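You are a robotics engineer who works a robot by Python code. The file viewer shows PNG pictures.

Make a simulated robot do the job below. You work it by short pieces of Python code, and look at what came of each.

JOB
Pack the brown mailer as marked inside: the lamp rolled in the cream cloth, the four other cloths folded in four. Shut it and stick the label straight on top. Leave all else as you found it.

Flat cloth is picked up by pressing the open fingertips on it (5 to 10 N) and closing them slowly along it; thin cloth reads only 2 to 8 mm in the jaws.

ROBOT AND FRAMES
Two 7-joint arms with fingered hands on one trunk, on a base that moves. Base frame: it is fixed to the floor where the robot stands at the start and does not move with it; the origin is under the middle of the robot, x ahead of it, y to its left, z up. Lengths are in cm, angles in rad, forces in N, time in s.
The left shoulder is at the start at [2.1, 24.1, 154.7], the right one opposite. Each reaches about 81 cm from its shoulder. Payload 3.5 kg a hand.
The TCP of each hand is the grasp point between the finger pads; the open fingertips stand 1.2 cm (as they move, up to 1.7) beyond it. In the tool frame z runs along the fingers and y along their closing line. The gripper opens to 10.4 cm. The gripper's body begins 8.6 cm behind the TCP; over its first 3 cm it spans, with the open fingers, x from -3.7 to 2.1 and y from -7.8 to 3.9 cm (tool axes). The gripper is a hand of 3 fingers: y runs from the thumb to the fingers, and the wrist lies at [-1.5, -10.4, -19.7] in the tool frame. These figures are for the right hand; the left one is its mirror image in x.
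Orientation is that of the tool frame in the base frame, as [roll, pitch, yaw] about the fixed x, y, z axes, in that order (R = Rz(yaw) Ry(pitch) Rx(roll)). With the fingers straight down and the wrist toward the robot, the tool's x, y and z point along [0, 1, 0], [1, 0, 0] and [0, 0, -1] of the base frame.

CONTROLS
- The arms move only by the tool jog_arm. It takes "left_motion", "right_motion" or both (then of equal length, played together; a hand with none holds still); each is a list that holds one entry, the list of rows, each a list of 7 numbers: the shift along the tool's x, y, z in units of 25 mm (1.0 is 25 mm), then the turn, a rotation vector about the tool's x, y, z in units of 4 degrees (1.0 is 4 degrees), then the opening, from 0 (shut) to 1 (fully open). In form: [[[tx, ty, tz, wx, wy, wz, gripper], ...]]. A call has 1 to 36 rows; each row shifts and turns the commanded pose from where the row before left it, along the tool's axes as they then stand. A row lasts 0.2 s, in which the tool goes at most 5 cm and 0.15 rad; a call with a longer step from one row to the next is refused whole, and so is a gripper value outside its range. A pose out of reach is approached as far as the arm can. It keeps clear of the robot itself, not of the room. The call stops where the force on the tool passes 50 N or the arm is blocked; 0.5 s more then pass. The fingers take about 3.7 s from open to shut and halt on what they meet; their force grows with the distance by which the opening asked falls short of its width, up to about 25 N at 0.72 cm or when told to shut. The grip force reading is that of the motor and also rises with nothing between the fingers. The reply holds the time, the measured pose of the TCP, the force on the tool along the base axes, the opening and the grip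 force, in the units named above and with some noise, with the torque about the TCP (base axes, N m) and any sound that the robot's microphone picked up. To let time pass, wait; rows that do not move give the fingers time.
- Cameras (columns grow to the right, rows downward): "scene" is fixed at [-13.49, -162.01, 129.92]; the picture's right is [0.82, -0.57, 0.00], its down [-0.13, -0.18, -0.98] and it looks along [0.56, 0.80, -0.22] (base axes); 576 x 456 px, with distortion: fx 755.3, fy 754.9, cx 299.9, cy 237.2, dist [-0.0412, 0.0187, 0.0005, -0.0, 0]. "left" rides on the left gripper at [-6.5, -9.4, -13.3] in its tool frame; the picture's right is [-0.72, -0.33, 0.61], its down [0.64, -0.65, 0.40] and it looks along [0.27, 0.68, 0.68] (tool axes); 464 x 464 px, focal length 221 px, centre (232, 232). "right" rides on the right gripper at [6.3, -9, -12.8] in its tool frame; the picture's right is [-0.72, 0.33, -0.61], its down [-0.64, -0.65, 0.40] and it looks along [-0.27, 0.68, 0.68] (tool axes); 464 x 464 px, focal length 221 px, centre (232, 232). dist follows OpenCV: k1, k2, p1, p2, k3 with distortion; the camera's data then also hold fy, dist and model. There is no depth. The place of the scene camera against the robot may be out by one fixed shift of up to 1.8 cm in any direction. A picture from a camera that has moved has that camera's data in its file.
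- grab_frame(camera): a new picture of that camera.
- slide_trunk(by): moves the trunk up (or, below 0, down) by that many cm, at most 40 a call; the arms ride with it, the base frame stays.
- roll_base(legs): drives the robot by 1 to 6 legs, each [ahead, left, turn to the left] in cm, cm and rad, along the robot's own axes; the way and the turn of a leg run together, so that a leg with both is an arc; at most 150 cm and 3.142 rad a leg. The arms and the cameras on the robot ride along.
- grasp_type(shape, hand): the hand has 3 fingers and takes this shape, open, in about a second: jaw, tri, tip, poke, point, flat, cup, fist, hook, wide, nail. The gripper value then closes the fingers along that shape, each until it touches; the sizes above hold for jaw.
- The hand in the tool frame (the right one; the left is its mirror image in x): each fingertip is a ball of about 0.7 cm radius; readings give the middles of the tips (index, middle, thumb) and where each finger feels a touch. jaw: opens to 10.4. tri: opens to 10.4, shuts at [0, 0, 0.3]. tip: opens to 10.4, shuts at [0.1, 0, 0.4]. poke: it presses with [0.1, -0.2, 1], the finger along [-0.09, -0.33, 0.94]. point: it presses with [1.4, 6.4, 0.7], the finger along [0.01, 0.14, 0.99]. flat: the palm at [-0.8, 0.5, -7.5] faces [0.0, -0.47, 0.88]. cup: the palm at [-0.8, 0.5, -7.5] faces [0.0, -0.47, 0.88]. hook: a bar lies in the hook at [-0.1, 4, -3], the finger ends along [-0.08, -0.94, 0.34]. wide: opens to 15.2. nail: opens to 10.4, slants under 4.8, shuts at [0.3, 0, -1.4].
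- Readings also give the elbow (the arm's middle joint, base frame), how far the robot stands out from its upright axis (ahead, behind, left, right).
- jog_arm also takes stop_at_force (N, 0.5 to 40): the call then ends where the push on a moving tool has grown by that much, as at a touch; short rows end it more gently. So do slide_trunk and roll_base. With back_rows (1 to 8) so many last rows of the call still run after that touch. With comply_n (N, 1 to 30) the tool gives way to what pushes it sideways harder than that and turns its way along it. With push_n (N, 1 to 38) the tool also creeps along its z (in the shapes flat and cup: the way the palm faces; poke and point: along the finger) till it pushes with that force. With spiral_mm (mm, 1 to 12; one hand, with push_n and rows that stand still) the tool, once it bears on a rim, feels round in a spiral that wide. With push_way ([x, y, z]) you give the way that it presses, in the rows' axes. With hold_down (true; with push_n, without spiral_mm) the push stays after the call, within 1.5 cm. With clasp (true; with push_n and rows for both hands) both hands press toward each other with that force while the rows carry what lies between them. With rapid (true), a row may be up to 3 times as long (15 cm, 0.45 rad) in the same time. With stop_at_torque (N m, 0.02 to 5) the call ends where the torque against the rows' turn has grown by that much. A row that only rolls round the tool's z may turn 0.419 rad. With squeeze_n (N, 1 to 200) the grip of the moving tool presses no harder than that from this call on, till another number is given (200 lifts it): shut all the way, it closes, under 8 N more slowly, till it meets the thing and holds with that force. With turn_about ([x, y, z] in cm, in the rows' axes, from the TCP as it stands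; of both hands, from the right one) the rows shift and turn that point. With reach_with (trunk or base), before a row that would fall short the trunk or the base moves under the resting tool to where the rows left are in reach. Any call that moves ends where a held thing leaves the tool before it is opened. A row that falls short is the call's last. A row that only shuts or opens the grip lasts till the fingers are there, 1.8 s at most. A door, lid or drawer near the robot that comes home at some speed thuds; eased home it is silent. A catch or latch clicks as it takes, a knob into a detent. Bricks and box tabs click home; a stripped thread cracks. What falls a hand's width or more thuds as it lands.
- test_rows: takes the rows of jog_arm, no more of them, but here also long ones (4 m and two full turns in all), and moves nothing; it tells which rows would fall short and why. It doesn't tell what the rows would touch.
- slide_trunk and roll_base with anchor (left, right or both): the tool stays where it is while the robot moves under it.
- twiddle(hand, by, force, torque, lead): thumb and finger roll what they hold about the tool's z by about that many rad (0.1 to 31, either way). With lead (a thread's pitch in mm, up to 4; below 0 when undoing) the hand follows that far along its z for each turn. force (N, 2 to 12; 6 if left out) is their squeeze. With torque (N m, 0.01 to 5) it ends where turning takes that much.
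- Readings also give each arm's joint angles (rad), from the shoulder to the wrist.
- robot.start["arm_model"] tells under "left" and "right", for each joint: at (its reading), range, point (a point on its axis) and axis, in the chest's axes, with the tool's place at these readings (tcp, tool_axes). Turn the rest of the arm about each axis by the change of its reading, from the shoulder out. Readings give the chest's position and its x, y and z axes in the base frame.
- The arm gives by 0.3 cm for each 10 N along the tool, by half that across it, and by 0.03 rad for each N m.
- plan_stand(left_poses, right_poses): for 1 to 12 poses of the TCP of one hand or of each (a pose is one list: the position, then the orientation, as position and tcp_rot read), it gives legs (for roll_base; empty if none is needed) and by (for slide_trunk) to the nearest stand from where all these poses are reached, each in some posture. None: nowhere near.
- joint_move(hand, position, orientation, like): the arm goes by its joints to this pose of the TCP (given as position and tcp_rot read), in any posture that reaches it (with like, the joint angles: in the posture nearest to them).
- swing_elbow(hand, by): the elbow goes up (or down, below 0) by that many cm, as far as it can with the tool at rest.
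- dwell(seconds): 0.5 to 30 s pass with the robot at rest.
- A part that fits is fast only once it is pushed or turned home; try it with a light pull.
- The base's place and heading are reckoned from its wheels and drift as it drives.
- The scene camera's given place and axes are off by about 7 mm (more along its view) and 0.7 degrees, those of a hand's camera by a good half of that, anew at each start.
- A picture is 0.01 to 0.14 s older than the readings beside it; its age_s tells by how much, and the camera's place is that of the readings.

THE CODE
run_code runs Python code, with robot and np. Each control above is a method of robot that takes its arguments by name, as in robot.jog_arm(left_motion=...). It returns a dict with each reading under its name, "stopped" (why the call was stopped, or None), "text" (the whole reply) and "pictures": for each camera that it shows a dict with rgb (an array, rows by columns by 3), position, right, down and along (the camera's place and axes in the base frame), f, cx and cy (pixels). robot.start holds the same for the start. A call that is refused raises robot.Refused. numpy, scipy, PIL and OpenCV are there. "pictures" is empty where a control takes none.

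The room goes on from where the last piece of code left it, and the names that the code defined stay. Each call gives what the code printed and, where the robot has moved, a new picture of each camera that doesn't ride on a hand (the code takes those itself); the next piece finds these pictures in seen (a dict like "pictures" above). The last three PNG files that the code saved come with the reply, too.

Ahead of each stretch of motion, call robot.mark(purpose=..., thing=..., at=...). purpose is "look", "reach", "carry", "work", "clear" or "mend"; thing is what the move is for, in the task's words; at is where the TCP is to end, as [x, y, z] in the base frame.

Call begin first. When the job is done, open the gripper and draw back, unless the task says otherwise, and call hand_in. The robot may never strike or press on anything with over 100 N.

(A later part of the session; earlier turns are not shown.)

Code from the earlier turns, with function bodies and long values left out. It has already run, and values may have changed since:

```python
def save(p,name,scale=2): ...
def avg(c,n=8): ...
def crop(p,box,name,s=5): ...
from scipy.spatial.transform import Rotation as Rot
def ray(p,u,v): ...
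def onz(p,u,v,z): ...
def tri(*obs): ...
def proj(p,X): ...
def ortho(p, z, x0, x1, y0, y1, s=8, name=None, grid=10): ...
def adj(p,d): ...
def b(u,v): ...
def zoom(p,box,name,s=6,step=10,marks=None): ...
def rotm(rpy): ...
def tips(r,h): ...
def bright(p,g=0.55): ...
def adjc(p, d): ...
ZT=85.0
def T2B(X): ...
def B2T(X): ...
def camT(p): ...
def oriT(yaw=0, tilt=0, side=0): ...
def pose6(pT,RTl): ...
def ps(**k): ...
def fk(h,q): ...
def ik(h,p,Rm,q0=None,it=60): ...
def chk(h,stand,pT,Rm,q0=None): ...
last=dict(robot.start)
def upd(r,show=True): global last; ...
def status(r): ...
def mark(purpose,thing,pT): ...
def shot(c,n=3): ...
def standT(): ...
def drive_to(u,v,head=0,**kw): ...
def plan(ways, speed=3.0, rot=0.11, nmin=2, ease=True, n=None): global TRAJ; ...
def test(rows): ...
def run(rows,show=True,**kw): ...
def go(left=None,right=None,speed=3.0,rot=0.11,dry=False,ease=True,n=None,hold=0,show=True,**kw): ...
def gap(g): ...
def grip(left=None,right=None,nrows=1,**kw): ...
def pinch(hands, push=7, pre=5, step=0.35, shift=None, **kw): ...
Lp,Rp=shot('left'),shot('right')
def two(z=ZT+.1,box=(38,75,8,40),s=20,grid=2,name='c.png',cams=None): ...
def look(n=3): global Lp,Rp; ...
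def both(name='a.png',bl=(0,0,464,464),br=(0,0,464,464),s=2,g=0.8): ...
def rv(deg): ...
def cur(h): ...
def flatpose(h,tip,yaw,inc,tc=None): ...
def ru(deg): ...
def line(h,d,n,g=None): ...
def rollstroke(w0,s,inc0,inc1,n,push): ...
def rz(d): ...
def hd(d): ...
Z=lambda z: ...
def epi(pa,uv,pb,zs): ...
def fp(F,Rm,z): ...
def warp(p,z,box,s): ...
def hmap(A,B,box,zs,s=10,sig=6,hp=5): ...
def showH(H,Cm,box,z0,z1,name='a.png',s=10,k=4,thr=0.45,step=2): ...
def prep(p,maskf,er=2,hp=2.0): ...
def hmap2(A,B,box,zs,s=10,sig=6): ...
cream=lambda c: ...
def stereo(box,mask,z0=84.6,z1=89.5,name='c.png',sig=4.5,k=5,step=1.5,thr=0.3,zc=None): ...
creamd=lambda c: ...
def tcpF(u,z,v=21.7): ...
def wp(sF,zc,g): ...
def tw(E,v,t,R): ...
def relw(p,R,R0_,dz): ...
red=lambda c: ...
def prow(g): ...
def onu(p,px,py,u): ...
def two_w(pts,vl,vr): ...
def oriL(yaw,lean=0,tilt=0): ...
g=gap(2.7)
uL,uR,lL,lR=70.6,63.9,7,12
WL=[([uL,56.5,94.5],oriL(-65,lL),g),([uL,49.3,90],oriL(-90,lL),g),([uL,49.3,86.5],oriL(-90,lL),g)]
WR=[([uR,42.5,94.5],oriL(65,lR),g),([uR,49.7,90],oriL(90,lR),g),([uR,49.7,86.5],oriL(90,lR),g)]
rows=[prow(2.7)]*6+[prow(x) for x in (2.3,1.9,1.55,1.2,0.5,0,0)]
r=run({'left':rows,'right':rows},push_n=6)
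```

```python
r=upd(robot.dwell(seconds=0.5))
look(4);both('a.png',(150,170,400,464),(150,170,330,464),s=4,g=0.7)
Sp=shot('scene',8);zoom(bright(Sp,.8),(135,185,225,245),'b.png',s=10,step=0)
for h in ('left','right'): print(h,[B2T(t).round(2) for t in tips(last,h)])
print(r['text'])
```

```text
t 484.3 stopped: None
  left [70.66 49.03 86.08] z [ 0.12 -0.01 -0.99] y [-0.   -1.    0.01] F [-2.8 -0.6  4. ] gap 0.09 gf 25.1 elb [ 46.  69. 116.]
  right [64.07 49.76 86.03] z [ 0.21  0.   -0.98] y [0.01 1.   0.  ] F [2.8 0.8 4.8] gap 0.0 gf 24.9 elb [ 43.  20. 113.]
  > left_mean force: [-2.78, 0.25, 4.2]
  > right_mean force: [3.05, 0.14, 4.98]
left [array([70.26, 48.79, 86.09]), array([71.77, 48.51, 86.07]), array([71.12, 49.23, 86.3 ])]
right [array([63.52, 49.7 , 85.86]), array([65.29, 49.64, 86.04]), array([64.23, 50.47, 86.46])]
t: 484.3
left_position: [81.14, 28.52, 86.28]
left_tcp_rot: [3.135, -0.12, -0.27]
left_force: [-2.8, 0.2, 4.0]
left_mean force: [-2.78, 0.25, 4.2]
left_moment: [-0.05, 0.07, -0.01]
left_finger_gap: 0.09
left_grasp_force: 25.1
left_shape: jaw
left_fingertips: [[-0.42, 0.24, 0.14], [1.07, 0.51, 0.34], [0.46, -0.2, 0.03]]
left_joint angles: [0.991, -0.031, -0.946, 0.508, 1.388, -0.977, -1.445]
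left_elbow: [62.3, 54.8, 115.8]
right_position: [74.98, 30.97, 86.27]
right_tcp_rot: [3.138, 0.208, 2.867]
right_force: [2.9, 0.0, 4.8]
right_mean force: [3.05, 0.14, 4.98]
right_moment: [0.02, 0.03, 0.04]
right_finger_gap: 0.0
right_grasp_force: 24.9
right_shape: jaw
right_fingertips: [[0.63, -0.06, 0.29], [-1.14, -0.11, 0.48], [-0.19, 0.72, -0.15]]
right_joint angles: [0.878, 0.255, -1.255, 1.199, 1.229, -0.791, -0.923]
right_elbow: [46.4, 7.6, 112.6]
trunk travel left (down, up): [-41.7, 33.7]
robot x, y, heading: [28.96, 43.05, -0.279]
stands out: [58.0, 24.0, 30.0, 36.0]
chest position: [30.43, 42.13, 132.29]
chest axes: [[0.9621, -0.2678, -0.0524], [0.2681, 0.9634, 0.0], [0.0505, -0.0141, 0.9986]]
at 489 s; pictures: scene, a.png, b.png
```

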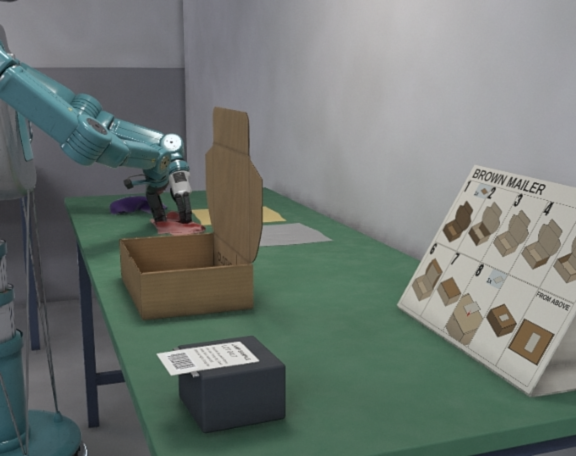

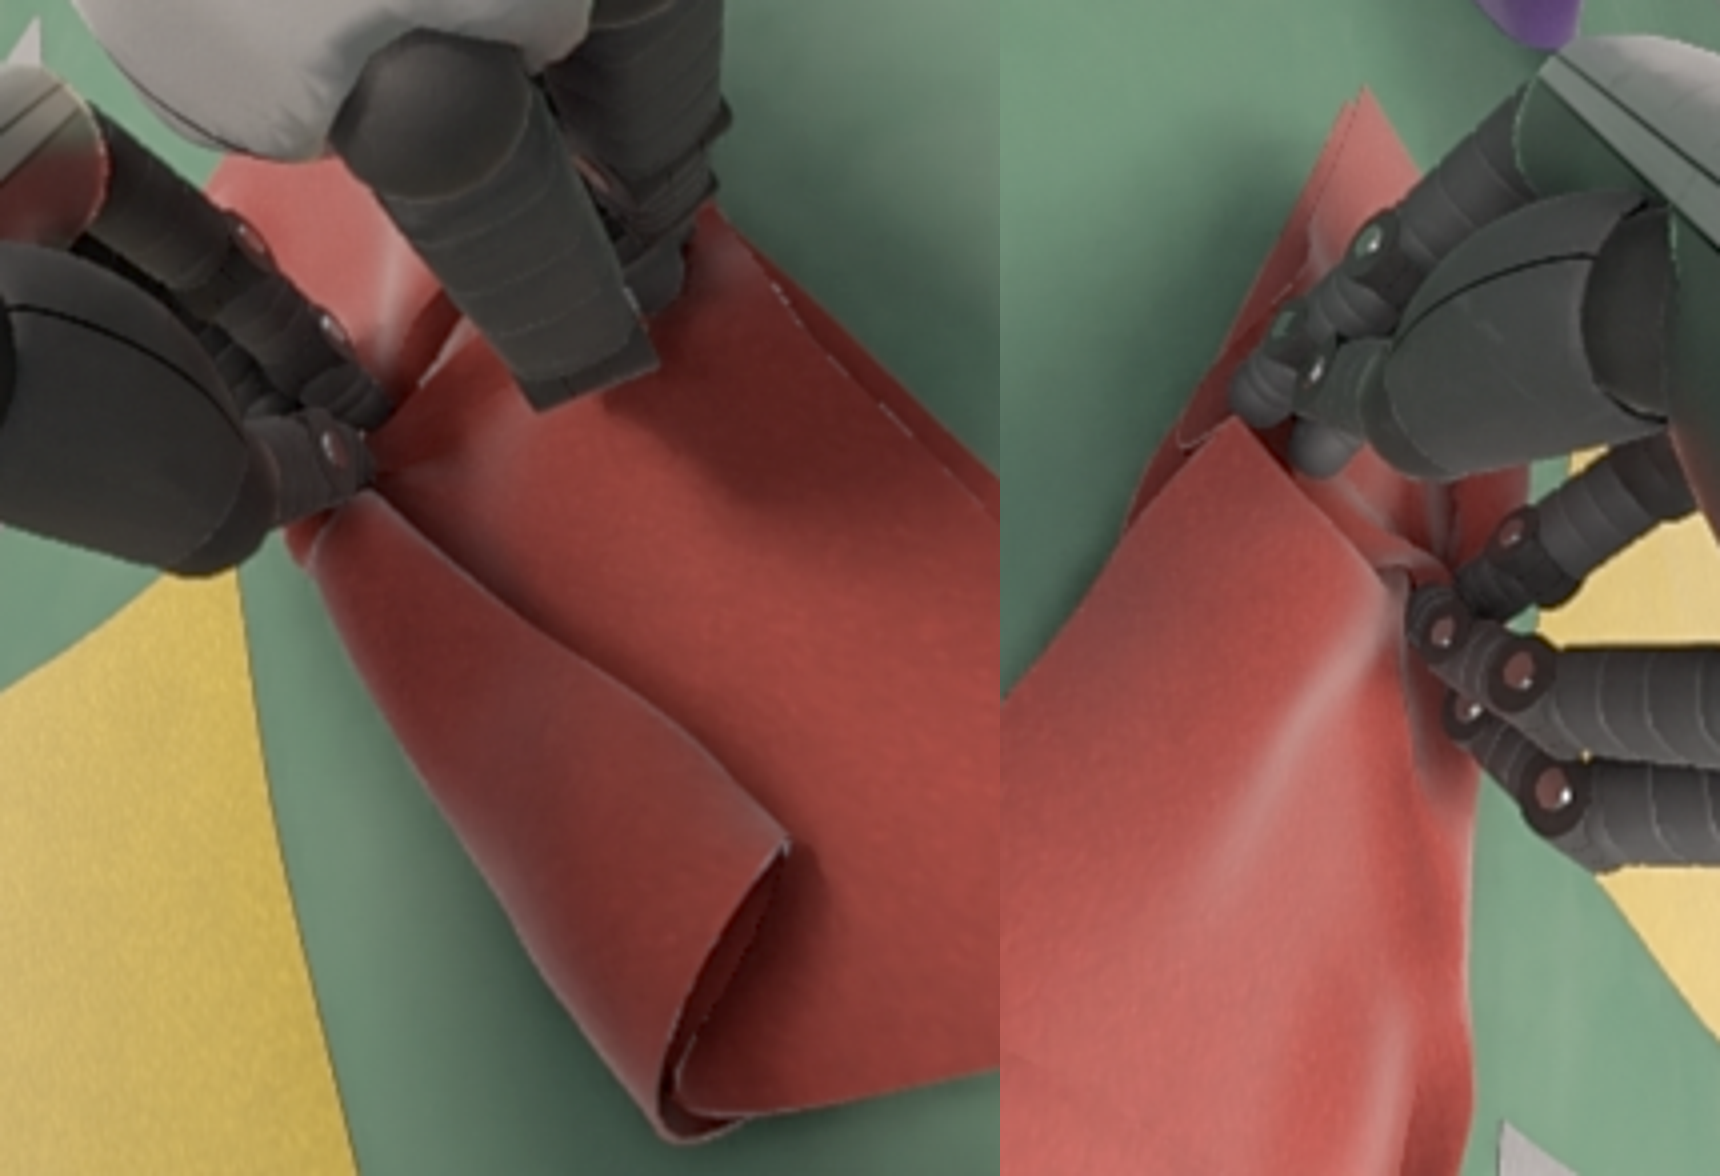

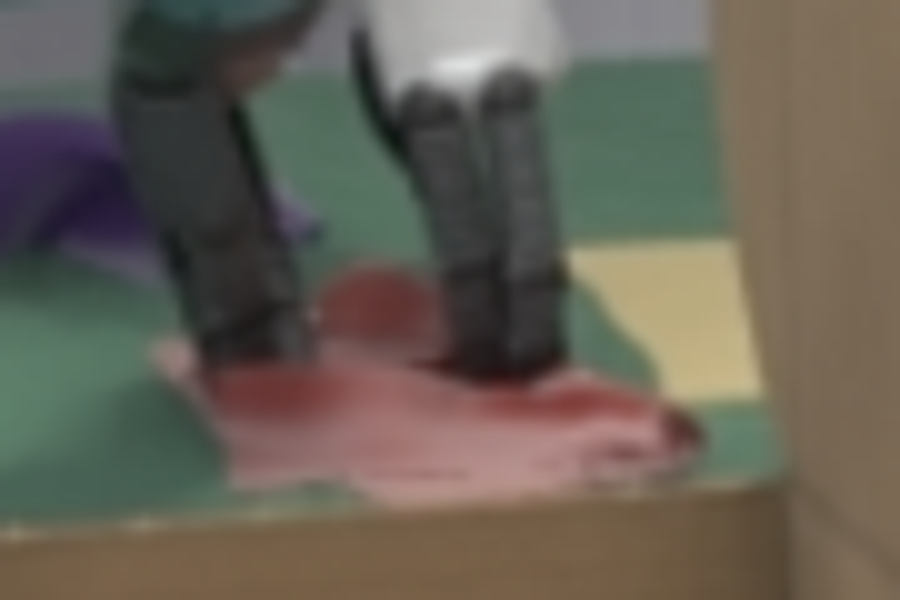

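```python
two(z=ZT+.2,box=(56,78,32,66),s=22,grid=2,name='b.png')
zoom(bright(Rp,.65),(180,230,280,350),'a.png',s=9,step=10)
print('crest',[onz(Rp,208.75,275,z) for z in (85.6,86,86.4)],[onz(Rp,246,311,z) for z in (85.6,86,86.4)],'under',onz(Rp,195,281,85.3))
```

```text
crest [array([63.507, 49.167, 85.6  ]), array([63.245, 48.883, 86.   ]), array([62.984, 48.599, 86.4  ])] [array([68.71 , 49.276, 85.6  ]), array([68.285, 48.989, 86.   ]), array([67.86 , 48.702, 86.4  ])] under [62.842 48.127 85.3  ]
at 489 s; pictures: b.png, a.png
```

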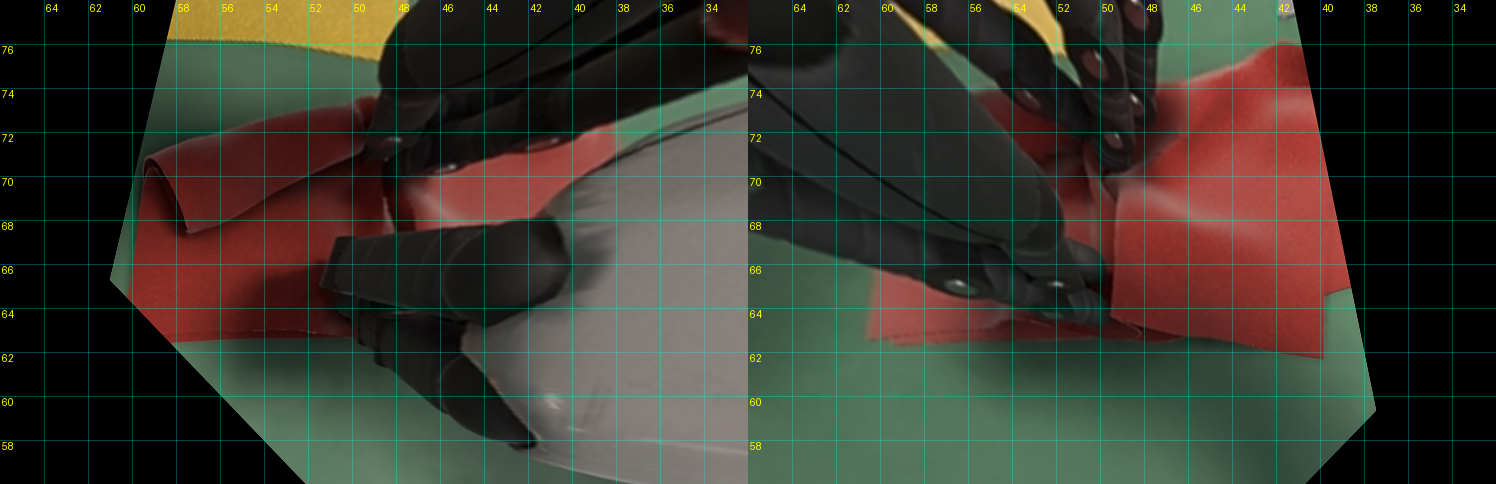

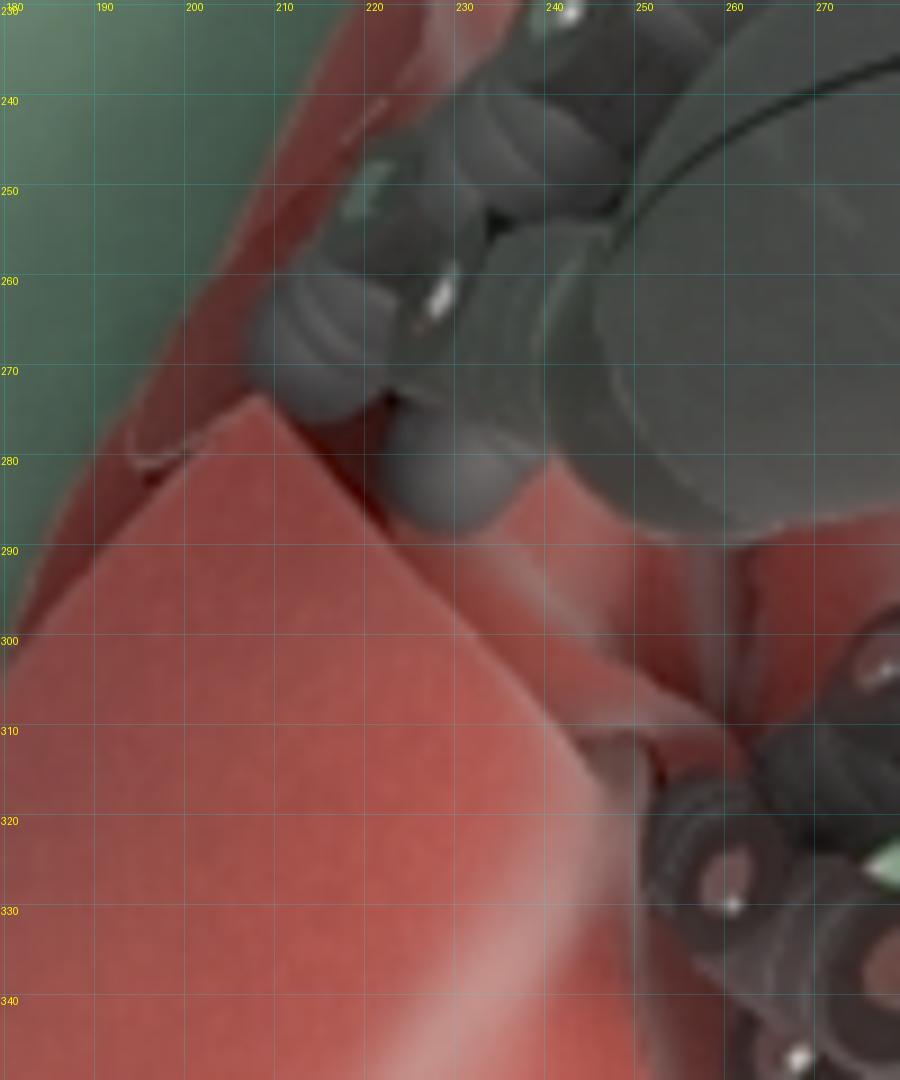

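```python
mark('mend','red cloth',[67,49.5,86.2])
rows=[prow(x) for x in (0.8,1.3,1.8,2.3,2.8,3.2,3.2)]
r=run({'left':rows,'right':rows},push_n=3)
g=gap(3.2)
WL=[([70.4,49.3,90.5],oriL(-90,7),g),([69.5,55.5,94],oriL(-60,5),g),([68,58.5,95.5],oriT(-12,-5),g)]
WR=[([63.9,49.7,90.5],oriL(90,12),g),([64.5,43,94],oriL(60,8),g),([68,40.5,95.5],oriT(12,-5),g)]
r=go(left=WL,right=WR,dry=True);print(r['text'][:100])
if 'every row' in r['text']:
    r=go(left=WL,right=WR,speed=2.5)
    look(4);both('a.png',s=2);two(z=ZT+.3,box=(54,80,30,68),s=18,grid=2,name='b.png')
```

```text
t 494.0 stopped: None
  left [70.74 49.08 86.06] z [ 0.12 -0.01 -0.99] y [-0.   -1.    0.01] F [-0.4  0.8  3.8] gap 3.28 gf 0.0 elb [ 46.  69. 116.]
  right [63.94 49.75 86.34] z [ 0.2   0.   -0.98] y [0. 1. 0.] F [0.7 1.  1.7] gap 3.11 gf 8.0 elb [ 43.  20. 113.]
  > left_mean force: [0.29, 0.71, 3.04]
  > right_mean force: [0.45, -0.55, 3.84]
  > right_touch: [[0.92, 2.27, 1.25], -, -]
  > left joints allow a turn about the tool's z of: [0.0, -1.571]
  > right joints allow a turn about the tool's z of: [1.571, -0.873]
TEST 17 rows: every row is in reach
left fingertips at the last pose, as now bent (base frame): [[83.0, 36.7, 94.9], [83.6, 38.3, 94.9], [78.9, 39.5, 95.4]]
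right fingertips at the last pose, as now bent (base frame): [[78.0, 21.4, 95.1], [78.0, 19.7, 95.0], [75.1, 21.1, 95.5]]
every row is in reach
left fingertips at the last pose, as now bent (base frame): [[83.0, 36.7, 94.9
t 495.2 stopped: stopped in row 3 (right hand): the held thing left the tool; the commanded pose is now the measured one
  left [70.46 49.3  89.96] z [ 0.13  0.   -0.99] y [-0. -1. -0.] F [ 0.2  0.3 -0.6] gap 3.13 gf 0.0 elb [ 45.  73. 115.]
  right [63.87 49.65 89.9 ] z [ 0.21 -0.   -0.98] y [ 0.  1. -0.] F [ 0.7 -0.1 -0.8] gap 2.96 gf 0.1 elb [ 43.  18. 114.]
  > left joints allow a turn about the tool's z of: [0.175, -1.571]
  > right joints allow a turn about the tool's z of: [1.745, -1.047]
  > stopped in row 3 (right hand): the held thing left the tool; the commanded pose is now the measured one
at 495 s; pictures: scene, a.png, b.png
```

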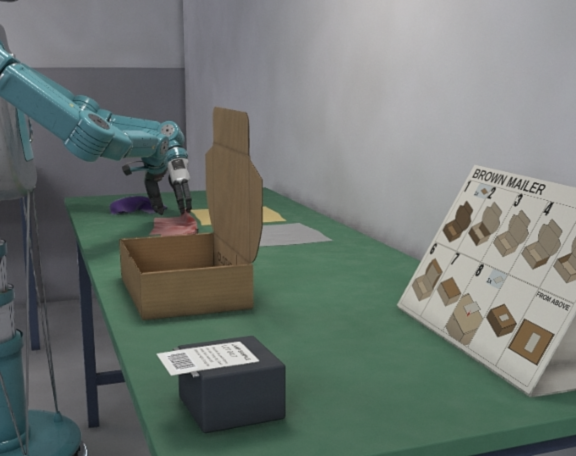

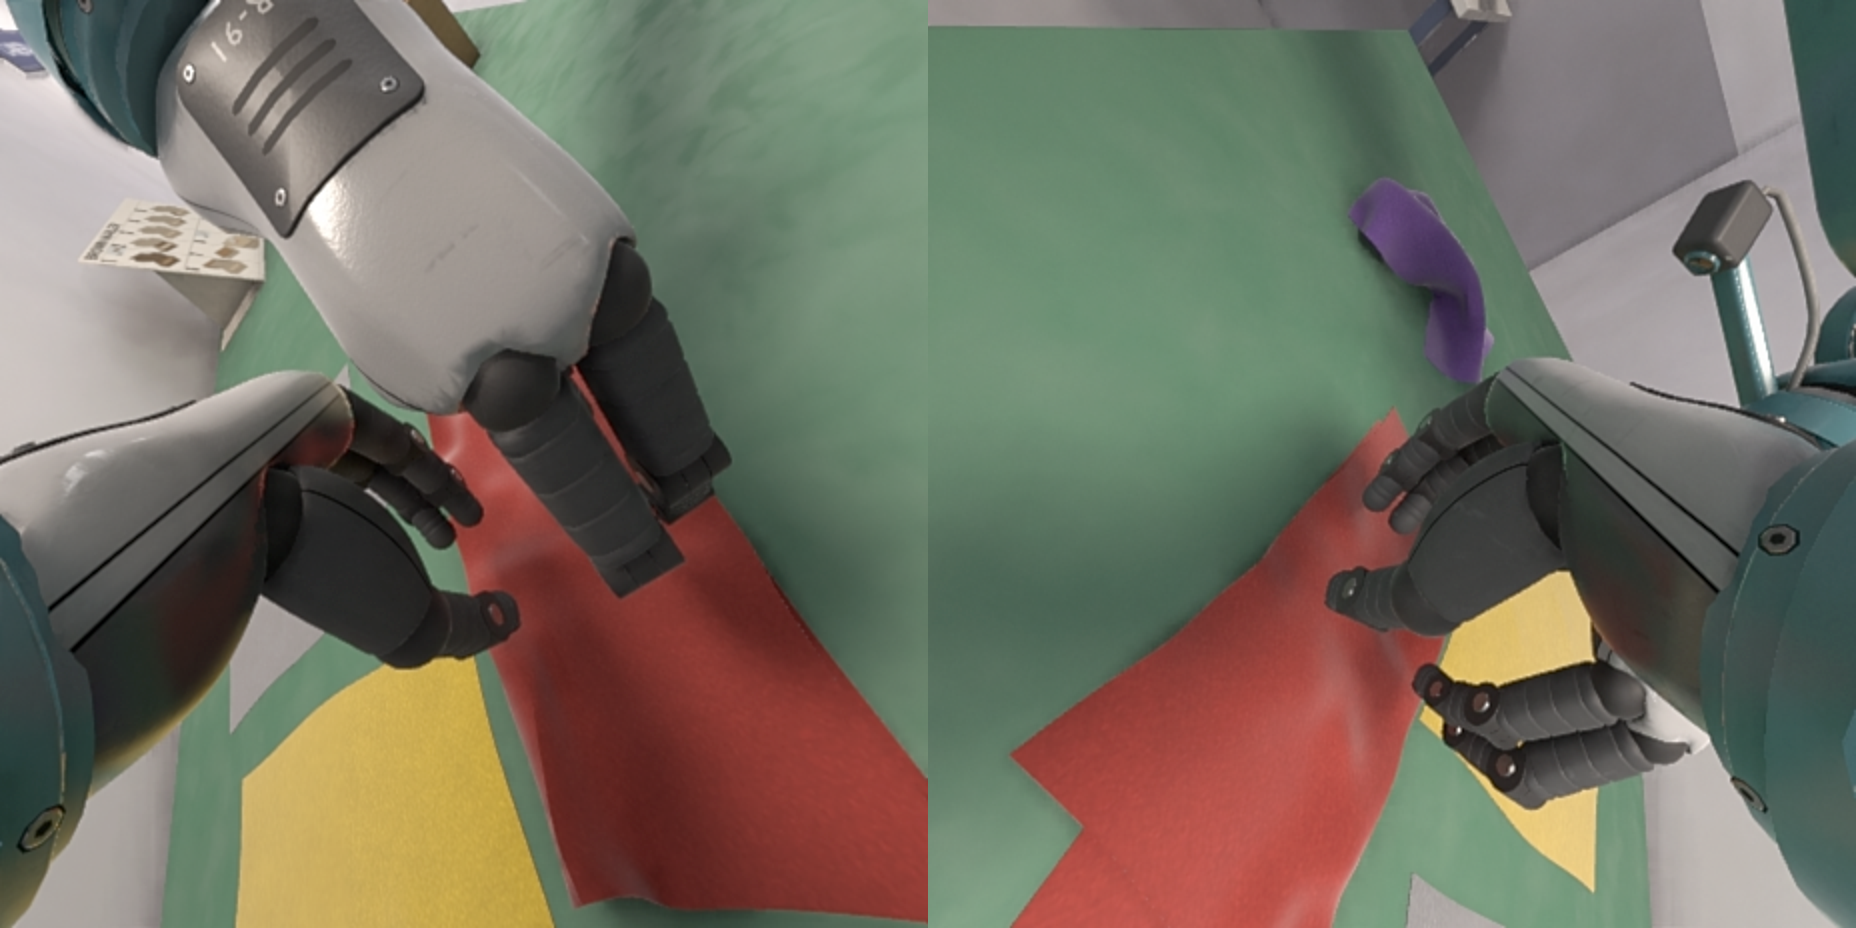

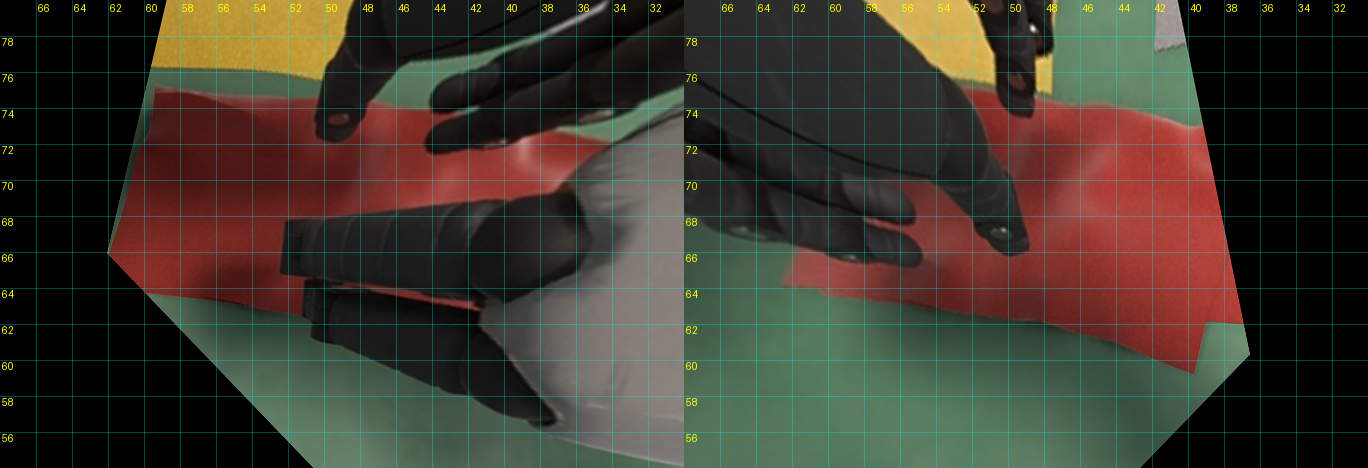

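```python
mark('reach','red cloth',[68,40.5,95.5])
r=go(left=WL[1:],right=WR[1:],speed=2.5)
look(4);both('a.png',s=2);two(z=ZT+.3,box=(54,80,30,68),s=18,grid=2,name='b.png')
H,Cm=stereo((57,77,34,66),red,z0=84.2,z1=88.5,name='c.png',k=5,step=1.5)
```

```text
t 498.7 stopped: None
  left [68.   58.48 95.49] z [-0.09  0.02 -1.  ] y [ 0.97 -0.2  -0.09] F [ 0.4 -0.4 -0.4] gap 3.13 gf 0.0 elb [ 40.  81. 110.]
  right [68.   40.45 95.5 ] z [-0.08 -0.02 -1.  ] y [ 0.98  0.21 -0.08] F [ 0.5 -0.1 -0.4] gap 2.99 gf 0.0 elb [ 41.  17. 111.]
  > left joints allow a turn about the tool's z of: [1.745, -1.92]
  > right joints allow a turn about the tool's z of: [1.745, -1.745]
du -0.14 0.28
at 499 s; pictures: scene, a.png, b.png, c.png
```

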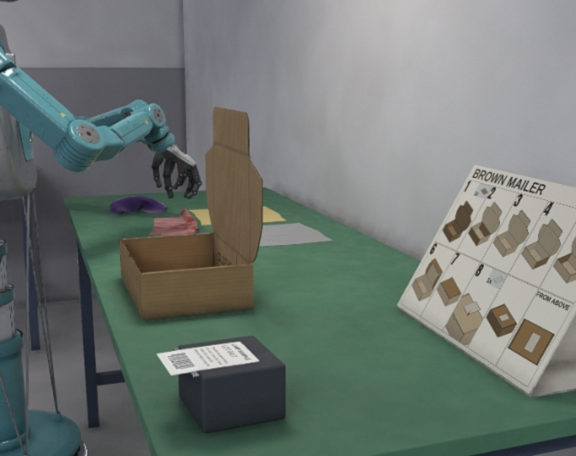

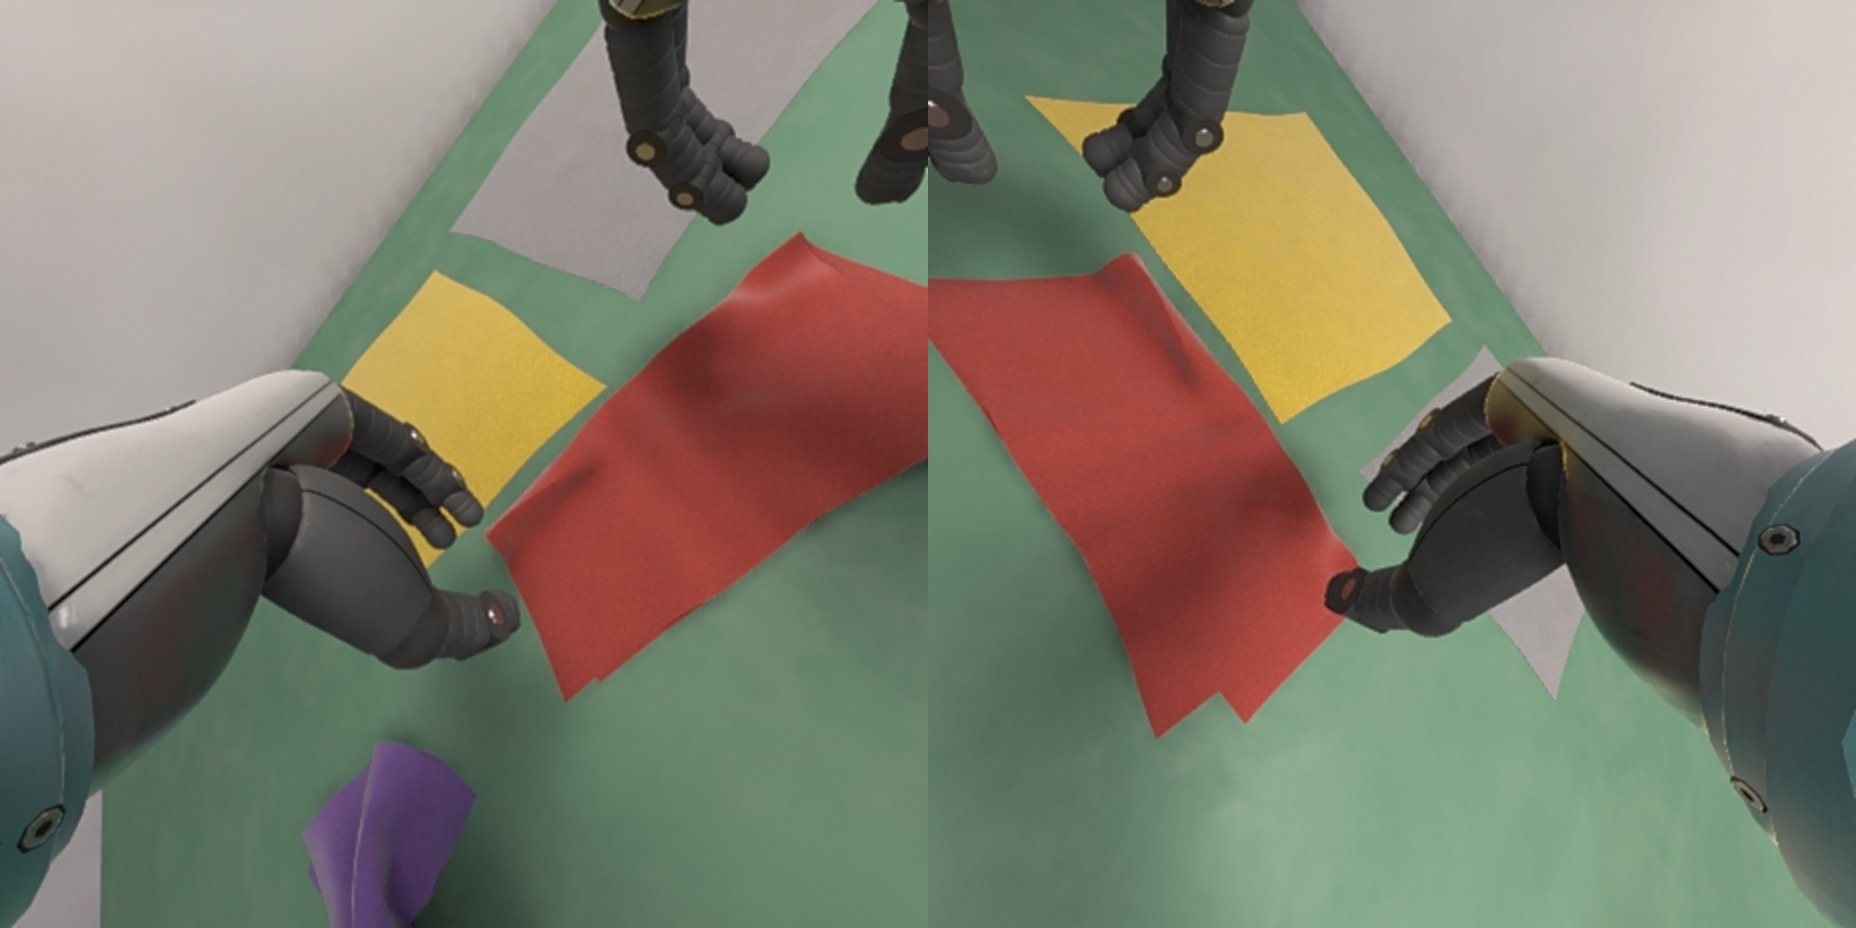

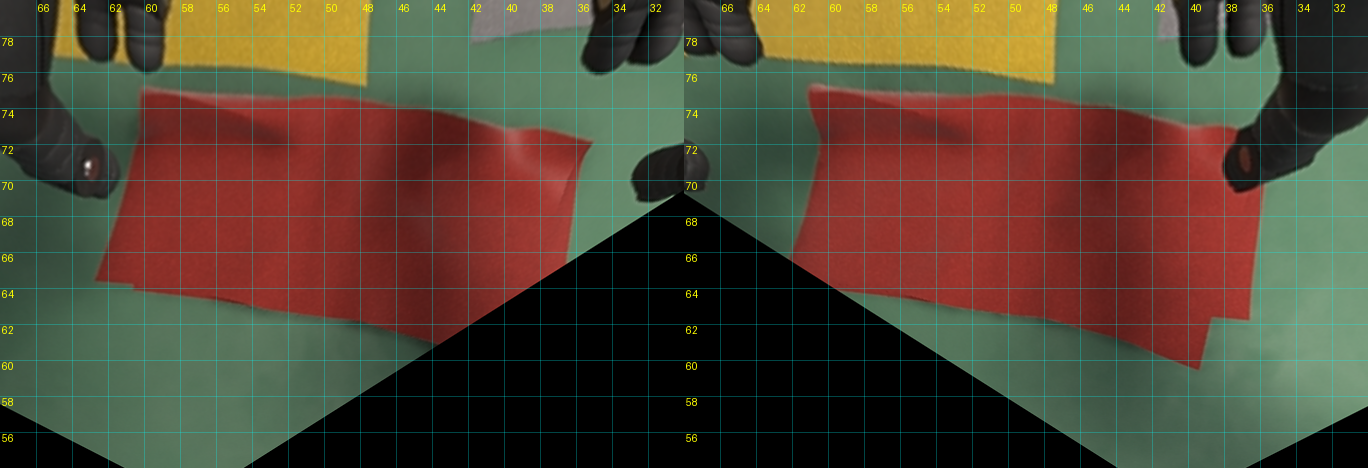

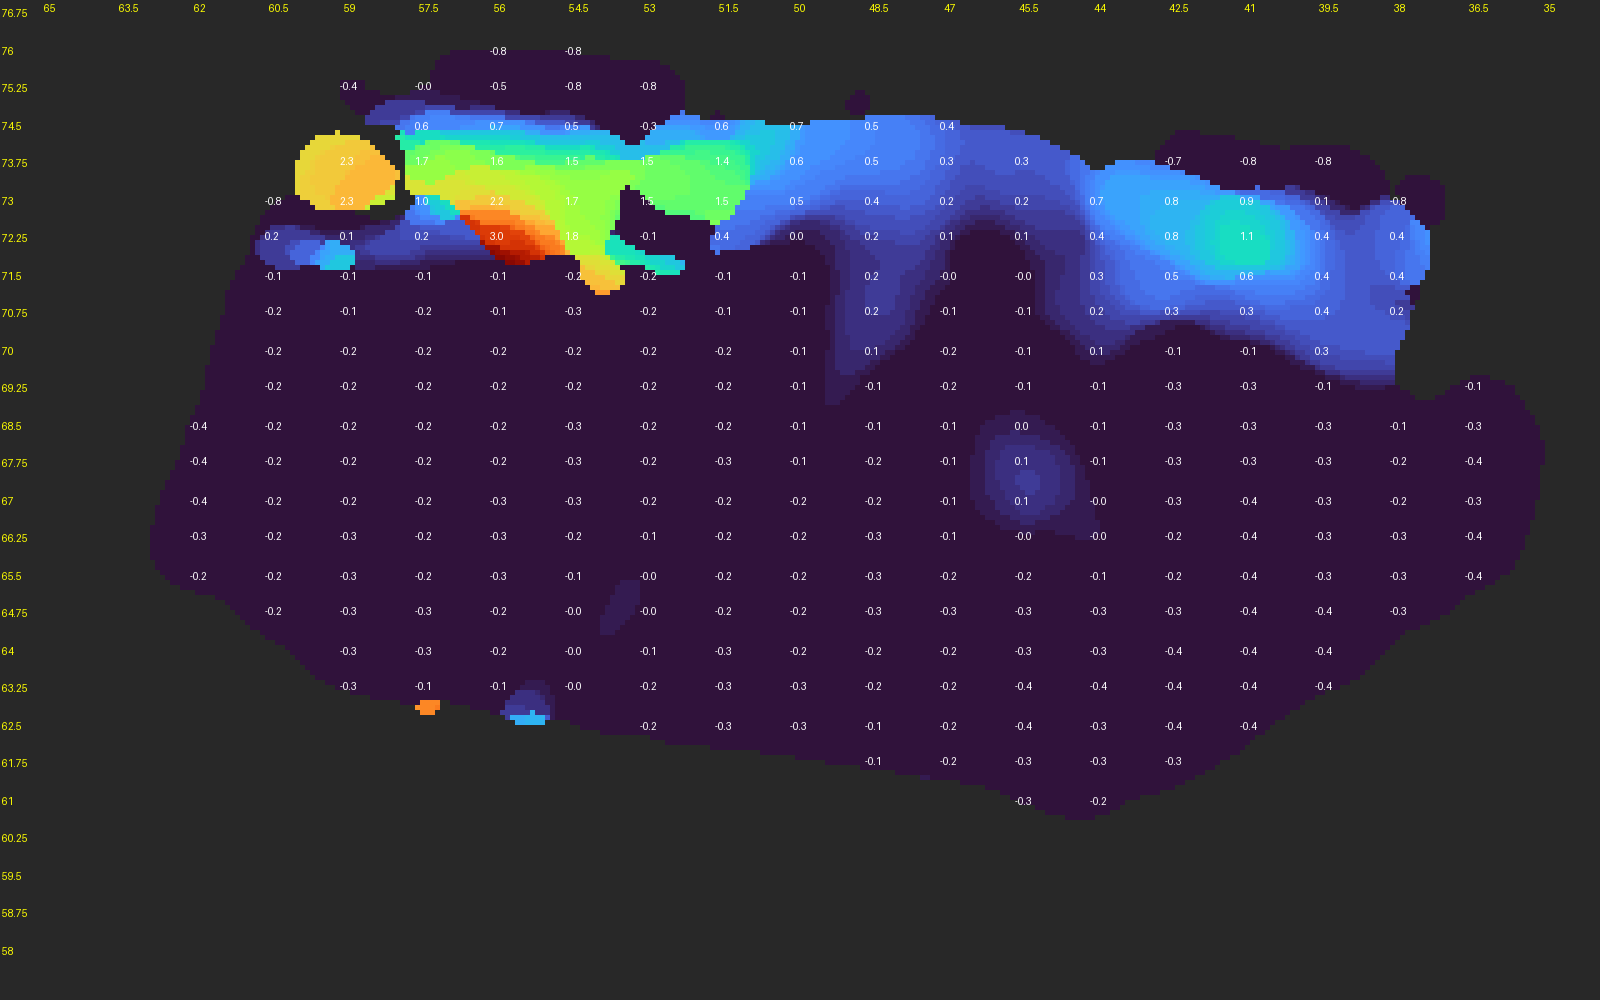

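```python
def pairW(c,ang,half,yl,yr,tilt,lean=(0,0),g=0):
    # c: centre (u,v,z); ang: pair rotation (deg, CCW+), 0 = left hand at +v
    d=np.array([-np.sin(np.radians(ang)),np.cos(np.radians(ang)),0])*half;c=np.array(c,float)
    return (list(c+d),oriL(yl+ang,lean[0],tilt),g),(list(c-d),oriL(yr+ang,lean[1],tilt),g)
for v0,v1 in ((52,33),(47,28),(57,38)):
  for yr in (5,20):
    P=[pairW((73,48.8,86.3),0,9.2,-3,yr,0),pairW((69,48.8,97),-5,9.2,-3,yr,0),pairW((58,v0-1,104),-45,9.2,-3,yr,0,(4,0)),pairW((51,v0,101),-90,9.2,0,yr,0,(10,0)),pairW((51,v0-6,96.5),-90,9.2,0,yr,-5,(12,0)),pairW((51,v0-13,91.5),-90,9.2,0,yr,-10,(12,0)),pairW((51,v1,87.3),-90,9.2,0,yr,-14,(12,0))]
    r=go(left=[p[0] for p in P],right=[p[1] for p in P],dry=True,speed=4,rot=0.14,ease=False)
    print(v0,yr,r['text'].split('left fingertips')[0][:500])
```

```text
TEST 31 rows: left hand would fall short: row 28 (row 28: the arm would meet the other arm; short by 2.3 cm and 0.017 rad; the last pose is in reach with the trunk moved by -30.0 cm; with reach_with the robot looks for a place from which the rows are in reach)
right hand would fall short: row 19, 20, 21, 22, 23, 28 (row 19: joint 6, 7 at its end (1 is at the shoulder); short by 0.6 cm and 0.035 rad; another posture of the arm reaches the last pose; with reach_with the robot looks for a place from which the rows are in reach)
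left fingertips at the last pose, as now bent (base frame): [[65.8, 13.9, 86.2], [67.4, 13.5, 86.5], [67.3, 18.2, 87.5]]
right fingertips at the last pose, as now bent (base frame): [[49.2, 18.6, 86.4], [47.6, 18.9, 86.4], [49.5, 23.1, 87.7]]
52 5 left hand would fall short: row 28 (row 28: the arm would meet the other arm; short by 2.3 cm and 0.017 rad; the last pose is in reach with the trunk moved by -30.0 cm; with reach_with the robot looks for a place from which the rows are in reach)
right hand would fall short: row 19, 20, 21, 22, 23, 28 (row 19: joint 6, 7 at its end (1 is at the shoulder); short by 0.6 cm and 0.035 rad; another posture of the arm reaches the last pose; with reach_with the robot looks for a place from which the ro
TEST 31 rows: right hand would fall short: row 21, 22, 23 (row 21: joint 6, 7 at its end (1 is at the shoulder); short by 2.1 cm and 0.14 rad; another posture of the arm reaches the last pose; with reach_with the robot looks for a place from which the rows are in reach)
left fingertips at the last pose, as now bent (base frame): [[65.8, 13.9, 86.2], [67.4, 13.5, 86.5], [67.3, 18.2, 87.5]]
right fingertips at the last pose, as now bent (base frame): [[49.8, 18.7, 86.4], [48.1, 18.6, 86.4], [48.8, 23.2, 87.7]]
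52 20 right hand would fall short: row 21, 22, 23 (row 21: joint 6, 7 at its end (1 is at the shoulder); short by 2.1 cm and 0.14 rad; another posture of the arm reaches the last pose; with reach_with the robot looks for a place from which the rows are in reach)

TEST 31 rows: left hand would fall short: row 28 (row 28: the arm would meet the other arm; short by 2.3 cm and 0.017 rad; the last pose is in reach with the trunk moved by -25.0 cm; with reach_with the robot looks for a place from which the rows are in reach)
right hand would fall short: row 19, 20, 21, 22, 23, 28 (row 19: joint 6, 7 at its end (1 is at the shoulder); short by 0.8 cm and 0.052 rad; another posture of the arm reaches the last pose; with reach_with the robot looks for a place from which the rows are in reach)
left fingertips at the last pose, as now bent (base frame): [[64.5, 9.1, 86.2], [66.1, 8.7, 86.5], [66.0, 13.4, 87.5]]
right fingertips at the last pose, as now bent (base frame): [[47.9, 13.7, 86.4], [46.2, 14.0, 86.4], [48.1, 18.3, 87.7]]
47 5 left hand would fall short: row 28 (row 28: the arm would meet the other arm; short by 2.3 cm and 0.017 rad; the last pose is in reach with the trunk moved by -25.0 cm; with reach_with the robot looks for a place from which the rows are in reach)
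right hand would fall short: row 19, 20, 21, 22, 23, 28 (row 19: joint 6, 7 at its end (1 is at the shoulder); short by 0.8 cm and 0.052 rad; another posture of the arm reaches the last pose; with reach_with the robot looks for a place from which the ro
TEST 31 rows: left hand would fall short: row 31 (row 31: joint 2 at its end (1 is at the shoulder); short by 2.0 cm and 0.017 rad; the last pose is in reach with the trunk moved by -25.0 cm; with reach_with the robot looks for a place from which the rows are in reach)
right hand would fall short: row 20, 21, 22, 23 (row 20: joint 6, 7 at its end (1 is at the shoulder); short by 0.7 cm and 0.035 rad; another posture of the arm reaches the last pose; with reach_with the robot looks for a place from which the rows are in reach)
left fingertips at the last pose, as now bent (base frame): [[64.5, 9.1, 86.2], [66.1, 8.7, 86.5], [66.0, 13.4, 87.5]]
right fingertips at the last pose, as now bent (base frame): [[48.5, 13.9, 86.4], [46.8, 13.7, 86.4], [47.5, 18.4, 87.7]]
47 20 left hand would fall short: row 31 (row 31: joint 2 at its end (1 is at the shoulder); short by 2.0 cm and 0.017 rad; the last pose is in reach with the trunk moved by -25.0 cm; with reach_with the robot looks for a place from which the rows are in reach)
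right hand would fall short: row 20, 21, 22, 23 (row 20: joint 6, 7 at its end (1 is at the shoulder); short by 0.7 cm and 0.035 rad; another posture of the arm reaches the last pose; with reach_with the robot looks for a place from which the r
TEST 31 rows: right hand would fall short: row 20, 21, 22, 23 (row 20: joint 6, 7 at its end (1 is at the shoulder); short by 1.8 cm and 0.122 rad; the last pose is in reach with the trunk moved by 5.0 cm; with reach_with the robot looks for a place from which the rows are in reach)
left fingertips at the last pose, as now bent (base frame): [[67.1, 18.8, 86.2], [68.7, 18.3, 86.6], [68.7, 23.0, 87.6]]
right fingertips at the last pose, as now bent (base frame): [[50.5, 23.3, 86.5], [48.9, 23.6, 86.5], [50.8, 27.9, 87.7]]
57 5 right hand would fall short: row 20, 21, 22, 23 (row 20: joint 6, 7 at its end (1 is at the shoulder); short by 1.8 cm and 0.122 rad; the last pose is in reach with the trunk moved by 5.0 cm; with reach_with the robot looks for a place from which the rows are in reach)

TEST 31 rows: right hand would fall short: row 21, 22, 23 (row 21: joint 6, 7 at its end (1 is at the shoulder); short by 1.0 cm and 0.07 rad; another posture of the arm reaches the last pose; with reach_with the robot looks for a place from which the rows are in reach)
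left fingertips at the last pose, as now bent (base frame): [[67.1, 18.8, 86.2], [68.7, 18.3, 86.6], [68.7, 23.0, 87.6]]
right fingertips at the last pose, as now bent (base frame): [[51.1, 23.5, 86.5], [49.4, 23.4, 86.5], [50.2, 28.0, 87.7]]
57 20 right hand would fall short: row 21, 22, 23 (row 21: joint 6, 7 at its end (1 is at the shoulder); short by 1.0 cm and 0.07 rad; another posture of the arm reaches the last pose; with reach_with the robot looks for a place from which the rows are in reach)
at 499 s; pictures: scene
```

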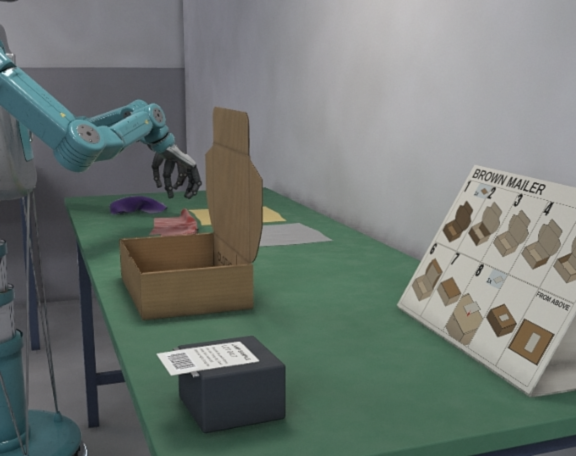

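```python
mark('reach','red cloth',[71.1,39.6,86.4])
r=go(left=[([73.3,58.2,90],oriT(-3,0),gap(3.3)),([73.3,58.2,86.45],oriT(-3,0),gap(3.3))],right=[([71.2,39.6,90],oriT(10,0),gap(3.6)),([71.2,39.6,86.45],oriT(10,0),gap(3.6))],speed=2.2,show=False)
mark('work','red cloth',[72.9,39.8,86.2])
gl=[3.3]*4+[2.95,2.6,2.25,1.9,1.55,1.25]
gr=[3.6]*4+[3.2,2.8,2.4,2.0,1.6,1.25]
rl=[prow(x) for x in gl];rr=[prow(x) for x in gr]
for i in range(4,len(gr)): rr[i][1]=(gr[i-1]-gr[i])/2/2.5
r=run({'left':rl,'right':rr},push_n=6)
look(3);both('a.png',(150,170,464,464),(0,170,330,464),s=3,g=0.7)
for h in ('left','right'): print(h,[B2T(t).round(2) for t in tips(last,h)])
two(z=ZT+.3,box=(54,80,30,68),s=18,grid=2,name='b.png')
```

```text
t 503.2 stopped: None
  left [73.32 58.13 85.67] z [ 0.01 -0.   -1.  ] y [ 1.   -0.06  0.01] F [0.4 1.6 6. ] gap 1.09 gf 7.4 elb [ 40.  76. 109.]
  right [72.31 39.95 85.66] z [ 0.    0.01 -1.  ] y [0.98 0.18 0.  ] F [-1.  -1.9  8.5] gap 1.12 gf 6.9 elb [ 40.  20. 110.]
  > left_touch: [[-1.0, 0.76, 1.04], -, -]
  > right_touch: [[1.01, 1.03, 1.18], [-0.64, 0.81, 1.09], -]
  > left joints allow a turn about the tool's z of: [1.222, -1.047]
  > right joints allow a turn about the tool's z of: [1.222, -1.047]
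left [array([74.1 , 57.52, 85.76]), array([74.24, 59.2 , 85.82]), array([72.69, 58.07, 86.03])]
right [array([73.2 , 40.76, 85.8 ]), array([73.63, 39.11, 85.86]), array([71.9 , 40.06, 86.18])]
at 504 s; pictures: scene, a.png, b.png
```

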